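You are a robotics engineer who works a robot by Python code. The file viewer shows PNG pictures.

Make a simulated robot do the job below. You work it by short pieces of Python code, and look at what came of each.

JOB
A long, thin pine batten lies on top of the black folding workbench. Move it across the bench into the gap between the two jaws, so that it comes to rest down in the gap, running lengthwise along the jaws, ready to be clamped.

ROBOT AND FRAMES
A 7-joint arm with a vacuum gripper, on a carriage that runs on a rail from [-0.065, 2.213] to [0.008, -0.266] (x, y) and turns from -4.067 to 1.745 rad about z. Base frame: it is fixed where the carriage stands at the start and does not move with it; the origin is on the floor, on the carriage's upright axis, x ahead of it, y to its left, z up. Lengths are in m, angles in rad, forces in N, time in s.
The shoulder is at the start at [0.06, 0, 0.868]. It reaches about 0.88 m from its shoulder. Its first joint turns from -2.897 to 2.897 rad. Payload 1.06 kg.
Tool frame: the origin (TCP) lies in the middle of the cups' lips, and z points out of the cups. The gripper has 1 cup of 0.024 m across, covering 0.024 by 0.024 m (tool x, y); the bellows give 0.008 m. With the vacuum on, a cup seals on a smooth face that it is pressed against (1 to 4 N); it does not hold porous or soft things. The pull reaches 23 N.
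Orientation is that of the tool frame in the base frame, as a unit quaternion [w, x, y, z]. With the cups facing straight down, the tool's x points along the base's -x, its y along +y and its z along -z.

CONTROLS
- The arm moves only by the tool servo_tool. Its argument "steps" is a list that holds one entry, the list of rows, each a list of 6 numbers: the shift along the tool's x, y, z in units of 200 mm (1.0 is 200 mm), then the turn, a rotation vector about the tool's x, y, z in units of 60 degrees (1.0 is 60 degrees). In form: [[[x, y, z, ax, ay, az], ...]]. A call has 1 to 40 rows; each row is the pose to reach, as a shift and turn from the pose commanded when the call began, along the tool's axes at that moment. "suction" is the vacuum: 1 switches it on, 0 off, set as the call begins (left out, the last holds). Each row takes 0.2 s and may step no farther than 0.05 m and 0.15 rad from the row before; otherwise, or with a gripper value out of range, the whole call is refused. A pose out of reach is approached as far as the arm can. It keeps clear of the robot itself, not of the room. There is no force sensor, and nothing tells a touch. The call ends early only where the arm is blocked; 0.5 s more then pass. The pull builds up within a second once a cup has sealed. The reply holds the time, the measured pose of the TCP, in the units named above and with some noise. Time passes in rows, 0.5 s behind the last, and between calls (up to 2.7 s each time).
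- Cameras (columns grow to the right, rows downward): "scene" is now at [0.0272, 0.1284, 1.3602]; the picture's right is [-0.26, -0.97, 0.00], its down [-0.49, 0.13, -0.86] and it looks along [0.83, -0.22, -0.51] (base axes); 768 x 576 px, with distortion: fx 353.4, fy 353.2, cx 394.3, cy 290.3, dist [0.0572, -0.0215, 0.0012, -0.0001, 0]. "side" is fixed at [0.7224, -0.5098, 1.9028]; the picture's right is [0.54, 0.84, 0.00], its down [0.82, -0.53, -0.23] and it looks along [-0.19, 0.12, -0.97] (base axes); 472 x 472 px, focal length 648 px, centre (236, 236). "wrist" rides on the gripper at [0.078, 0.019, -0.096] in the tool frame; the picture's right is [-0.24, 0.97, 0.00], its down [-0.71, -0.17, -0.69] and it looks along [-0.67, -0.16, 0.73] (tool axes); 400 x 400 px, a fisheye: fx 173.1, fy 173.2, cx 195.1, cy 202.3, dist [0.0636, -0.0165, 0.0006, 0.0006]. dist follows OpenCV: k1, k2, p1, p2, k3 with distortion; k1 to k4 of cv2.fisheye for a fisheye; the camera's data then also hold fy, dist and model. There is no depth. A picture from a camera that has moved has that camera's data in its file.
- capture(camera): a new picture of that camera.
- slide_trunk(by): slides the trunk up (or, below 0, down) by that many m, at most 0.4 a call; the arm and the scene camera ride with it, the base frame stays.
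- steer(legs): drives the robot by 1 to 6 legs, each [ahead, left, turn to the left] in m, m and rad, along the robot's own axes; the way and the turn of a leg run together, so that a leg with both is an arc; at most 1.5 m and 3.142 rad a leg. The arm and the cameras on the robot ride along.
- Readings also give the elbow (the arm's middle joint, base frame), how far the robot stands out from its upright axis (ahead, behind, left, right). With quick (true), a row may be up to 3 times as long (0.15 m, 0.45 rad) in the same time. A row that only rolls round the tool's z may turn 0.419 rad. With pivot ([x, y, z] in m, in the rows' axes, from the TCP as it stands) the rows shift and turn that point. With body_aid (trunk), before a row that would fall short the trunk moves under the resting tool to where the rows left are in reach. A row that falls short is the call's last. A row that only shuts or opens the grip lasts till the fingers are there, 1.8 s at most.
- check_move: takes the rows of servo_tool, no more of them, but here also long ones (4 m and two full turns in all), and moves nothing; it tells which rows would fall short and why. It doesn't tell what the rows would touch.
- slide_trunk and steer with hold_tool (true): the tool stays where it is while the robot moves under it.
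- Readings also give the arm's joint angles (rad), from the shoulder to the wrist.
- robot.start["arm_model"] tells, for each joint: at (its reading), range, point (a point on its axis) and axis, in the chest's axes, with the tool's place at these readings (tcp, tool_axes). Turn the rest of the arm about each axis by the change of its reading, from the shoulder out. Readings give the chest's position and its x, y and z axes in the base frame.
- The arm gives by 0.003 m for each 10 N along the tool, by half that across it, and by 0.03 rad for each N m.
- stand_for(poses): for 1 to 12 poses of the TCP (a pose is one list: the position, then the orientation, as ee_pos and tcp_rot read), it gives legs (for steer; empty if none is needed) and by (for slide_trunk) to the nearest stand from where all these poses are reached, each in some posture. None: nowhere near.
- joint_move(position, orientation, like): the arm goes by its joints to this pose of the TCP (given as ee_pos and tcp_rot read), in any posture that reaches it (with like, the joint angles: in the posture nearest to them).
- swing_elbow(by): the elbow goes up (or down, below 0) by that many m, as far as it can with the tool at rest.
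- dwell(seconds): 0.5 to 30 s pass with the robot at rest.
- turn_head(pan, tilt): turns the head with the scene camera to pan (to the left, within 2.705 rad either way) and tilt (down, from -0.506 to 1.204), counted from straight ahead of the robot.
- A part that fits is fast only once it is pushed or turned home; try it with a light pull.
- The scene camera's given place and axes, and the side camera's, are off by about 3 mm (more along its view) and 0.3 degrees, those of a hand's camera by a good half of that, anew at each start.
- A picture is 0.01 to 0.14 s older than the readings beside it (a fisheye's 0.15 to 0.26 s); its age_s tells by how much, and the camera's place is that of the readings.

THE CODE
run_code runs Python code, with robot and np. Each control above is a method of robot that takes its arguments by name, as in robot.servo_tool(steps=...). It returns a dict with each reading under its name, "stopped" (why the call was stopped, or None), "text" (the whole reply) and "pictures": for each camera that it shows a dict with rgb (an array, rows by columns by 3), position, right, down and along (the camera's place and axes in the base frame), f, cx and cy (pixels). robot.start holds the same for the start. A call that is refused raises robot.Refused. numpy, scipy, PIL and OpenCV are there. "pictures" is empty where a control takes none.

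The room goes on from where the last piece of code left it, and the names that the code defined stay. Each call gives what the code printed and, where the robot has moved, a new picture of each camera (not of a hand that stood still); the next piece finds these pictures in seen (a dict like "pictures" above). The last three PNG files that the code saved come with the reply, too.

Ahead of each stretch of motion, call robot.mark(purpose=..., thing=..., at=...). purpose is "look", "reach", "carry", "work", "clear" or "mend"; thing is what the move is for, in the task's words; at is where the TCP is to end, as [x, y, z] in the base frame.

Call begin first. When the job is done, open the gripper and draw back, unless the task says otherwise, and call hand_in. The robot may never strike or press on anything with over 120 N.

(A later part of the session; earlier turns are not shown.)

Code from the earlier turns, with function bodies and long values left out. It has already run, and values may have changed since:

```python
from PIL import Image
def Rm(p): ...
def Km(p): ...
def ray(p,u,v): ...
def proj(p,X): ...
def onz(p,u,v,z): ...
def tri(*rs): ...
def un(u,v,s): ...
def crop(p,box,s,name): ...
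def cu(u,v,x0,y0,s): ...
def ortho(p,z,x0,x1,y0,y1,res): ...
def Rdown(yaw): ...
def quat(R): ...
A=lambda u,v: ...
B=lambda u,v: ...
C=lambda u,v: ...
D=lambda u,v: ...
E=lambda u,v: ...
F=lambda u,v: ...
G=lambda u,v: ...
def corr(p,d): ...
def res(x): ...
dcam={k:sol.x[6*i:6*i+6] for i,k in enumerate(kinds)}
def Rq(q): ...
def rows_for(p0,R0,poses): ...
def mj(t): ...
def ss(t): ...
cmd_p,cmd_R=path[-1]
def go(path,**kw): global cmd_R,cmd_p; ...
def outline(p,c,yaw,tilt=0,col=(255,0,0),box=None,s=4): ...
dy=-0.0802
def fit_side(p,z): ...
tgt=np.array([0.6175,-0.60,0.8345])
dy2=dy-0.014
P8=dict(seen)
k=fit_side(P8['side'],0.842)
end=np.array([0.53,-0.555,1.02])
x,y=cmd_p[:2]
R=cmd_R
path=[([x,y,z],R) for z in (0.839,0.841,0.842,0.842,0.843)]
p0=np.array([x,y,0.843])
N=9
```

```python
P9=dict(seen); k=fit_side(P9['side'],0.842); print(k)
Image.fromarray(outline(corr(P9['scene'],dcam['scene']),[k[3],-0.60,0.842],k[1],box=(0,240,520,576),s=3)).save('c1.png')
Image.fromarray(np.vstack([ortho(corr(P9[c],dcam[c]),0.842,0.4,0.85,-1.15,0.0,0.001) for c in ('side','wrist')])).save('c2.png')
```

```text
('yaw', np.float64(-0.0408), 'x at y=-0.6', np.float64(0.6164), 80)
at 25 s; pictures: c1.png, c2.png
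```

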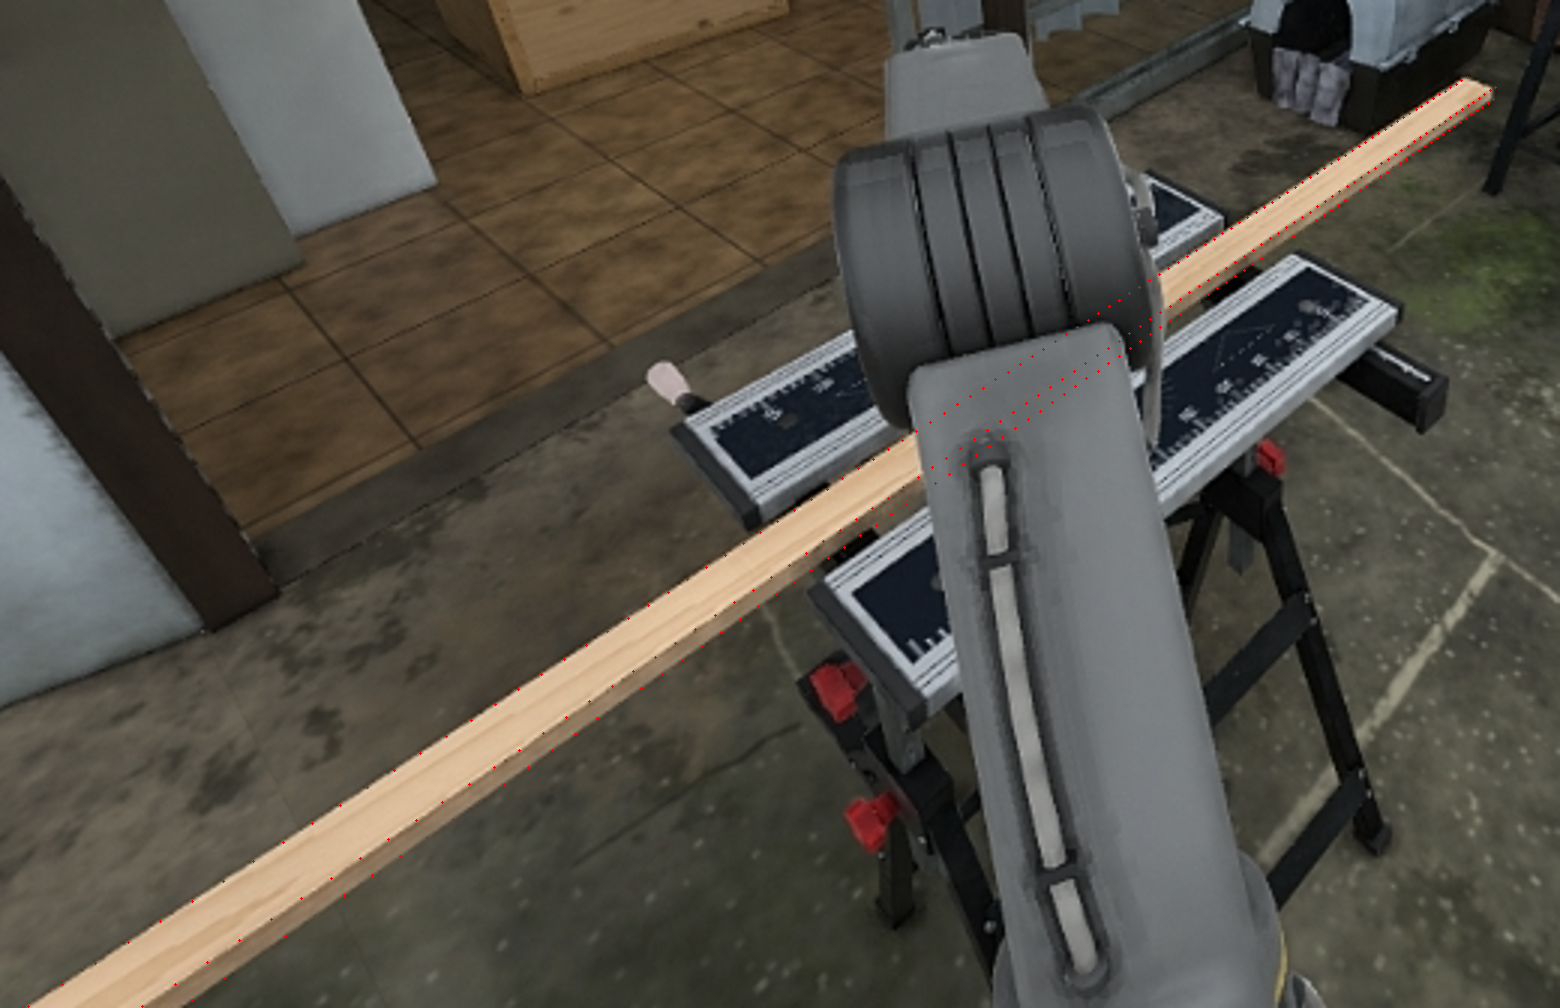

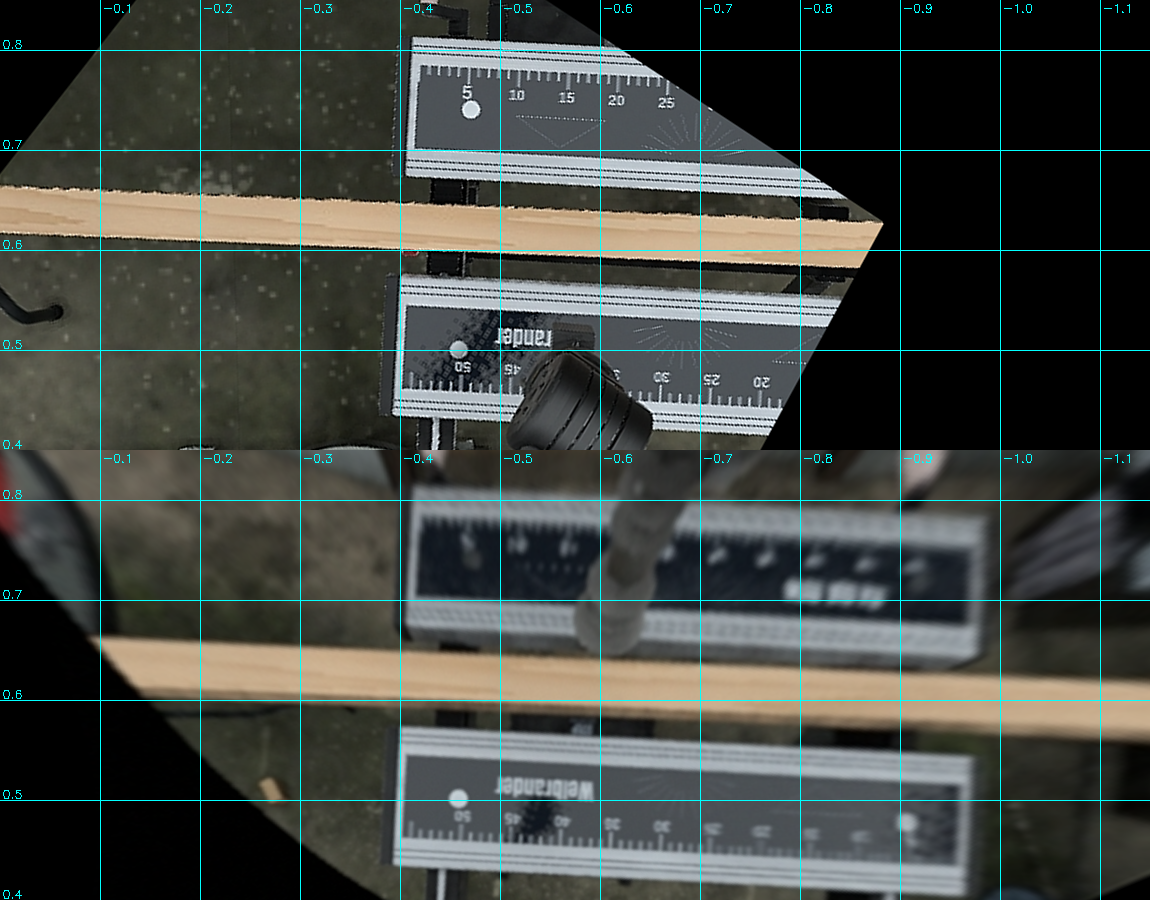

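Request:
hand_in()

```text
Handed in.
```

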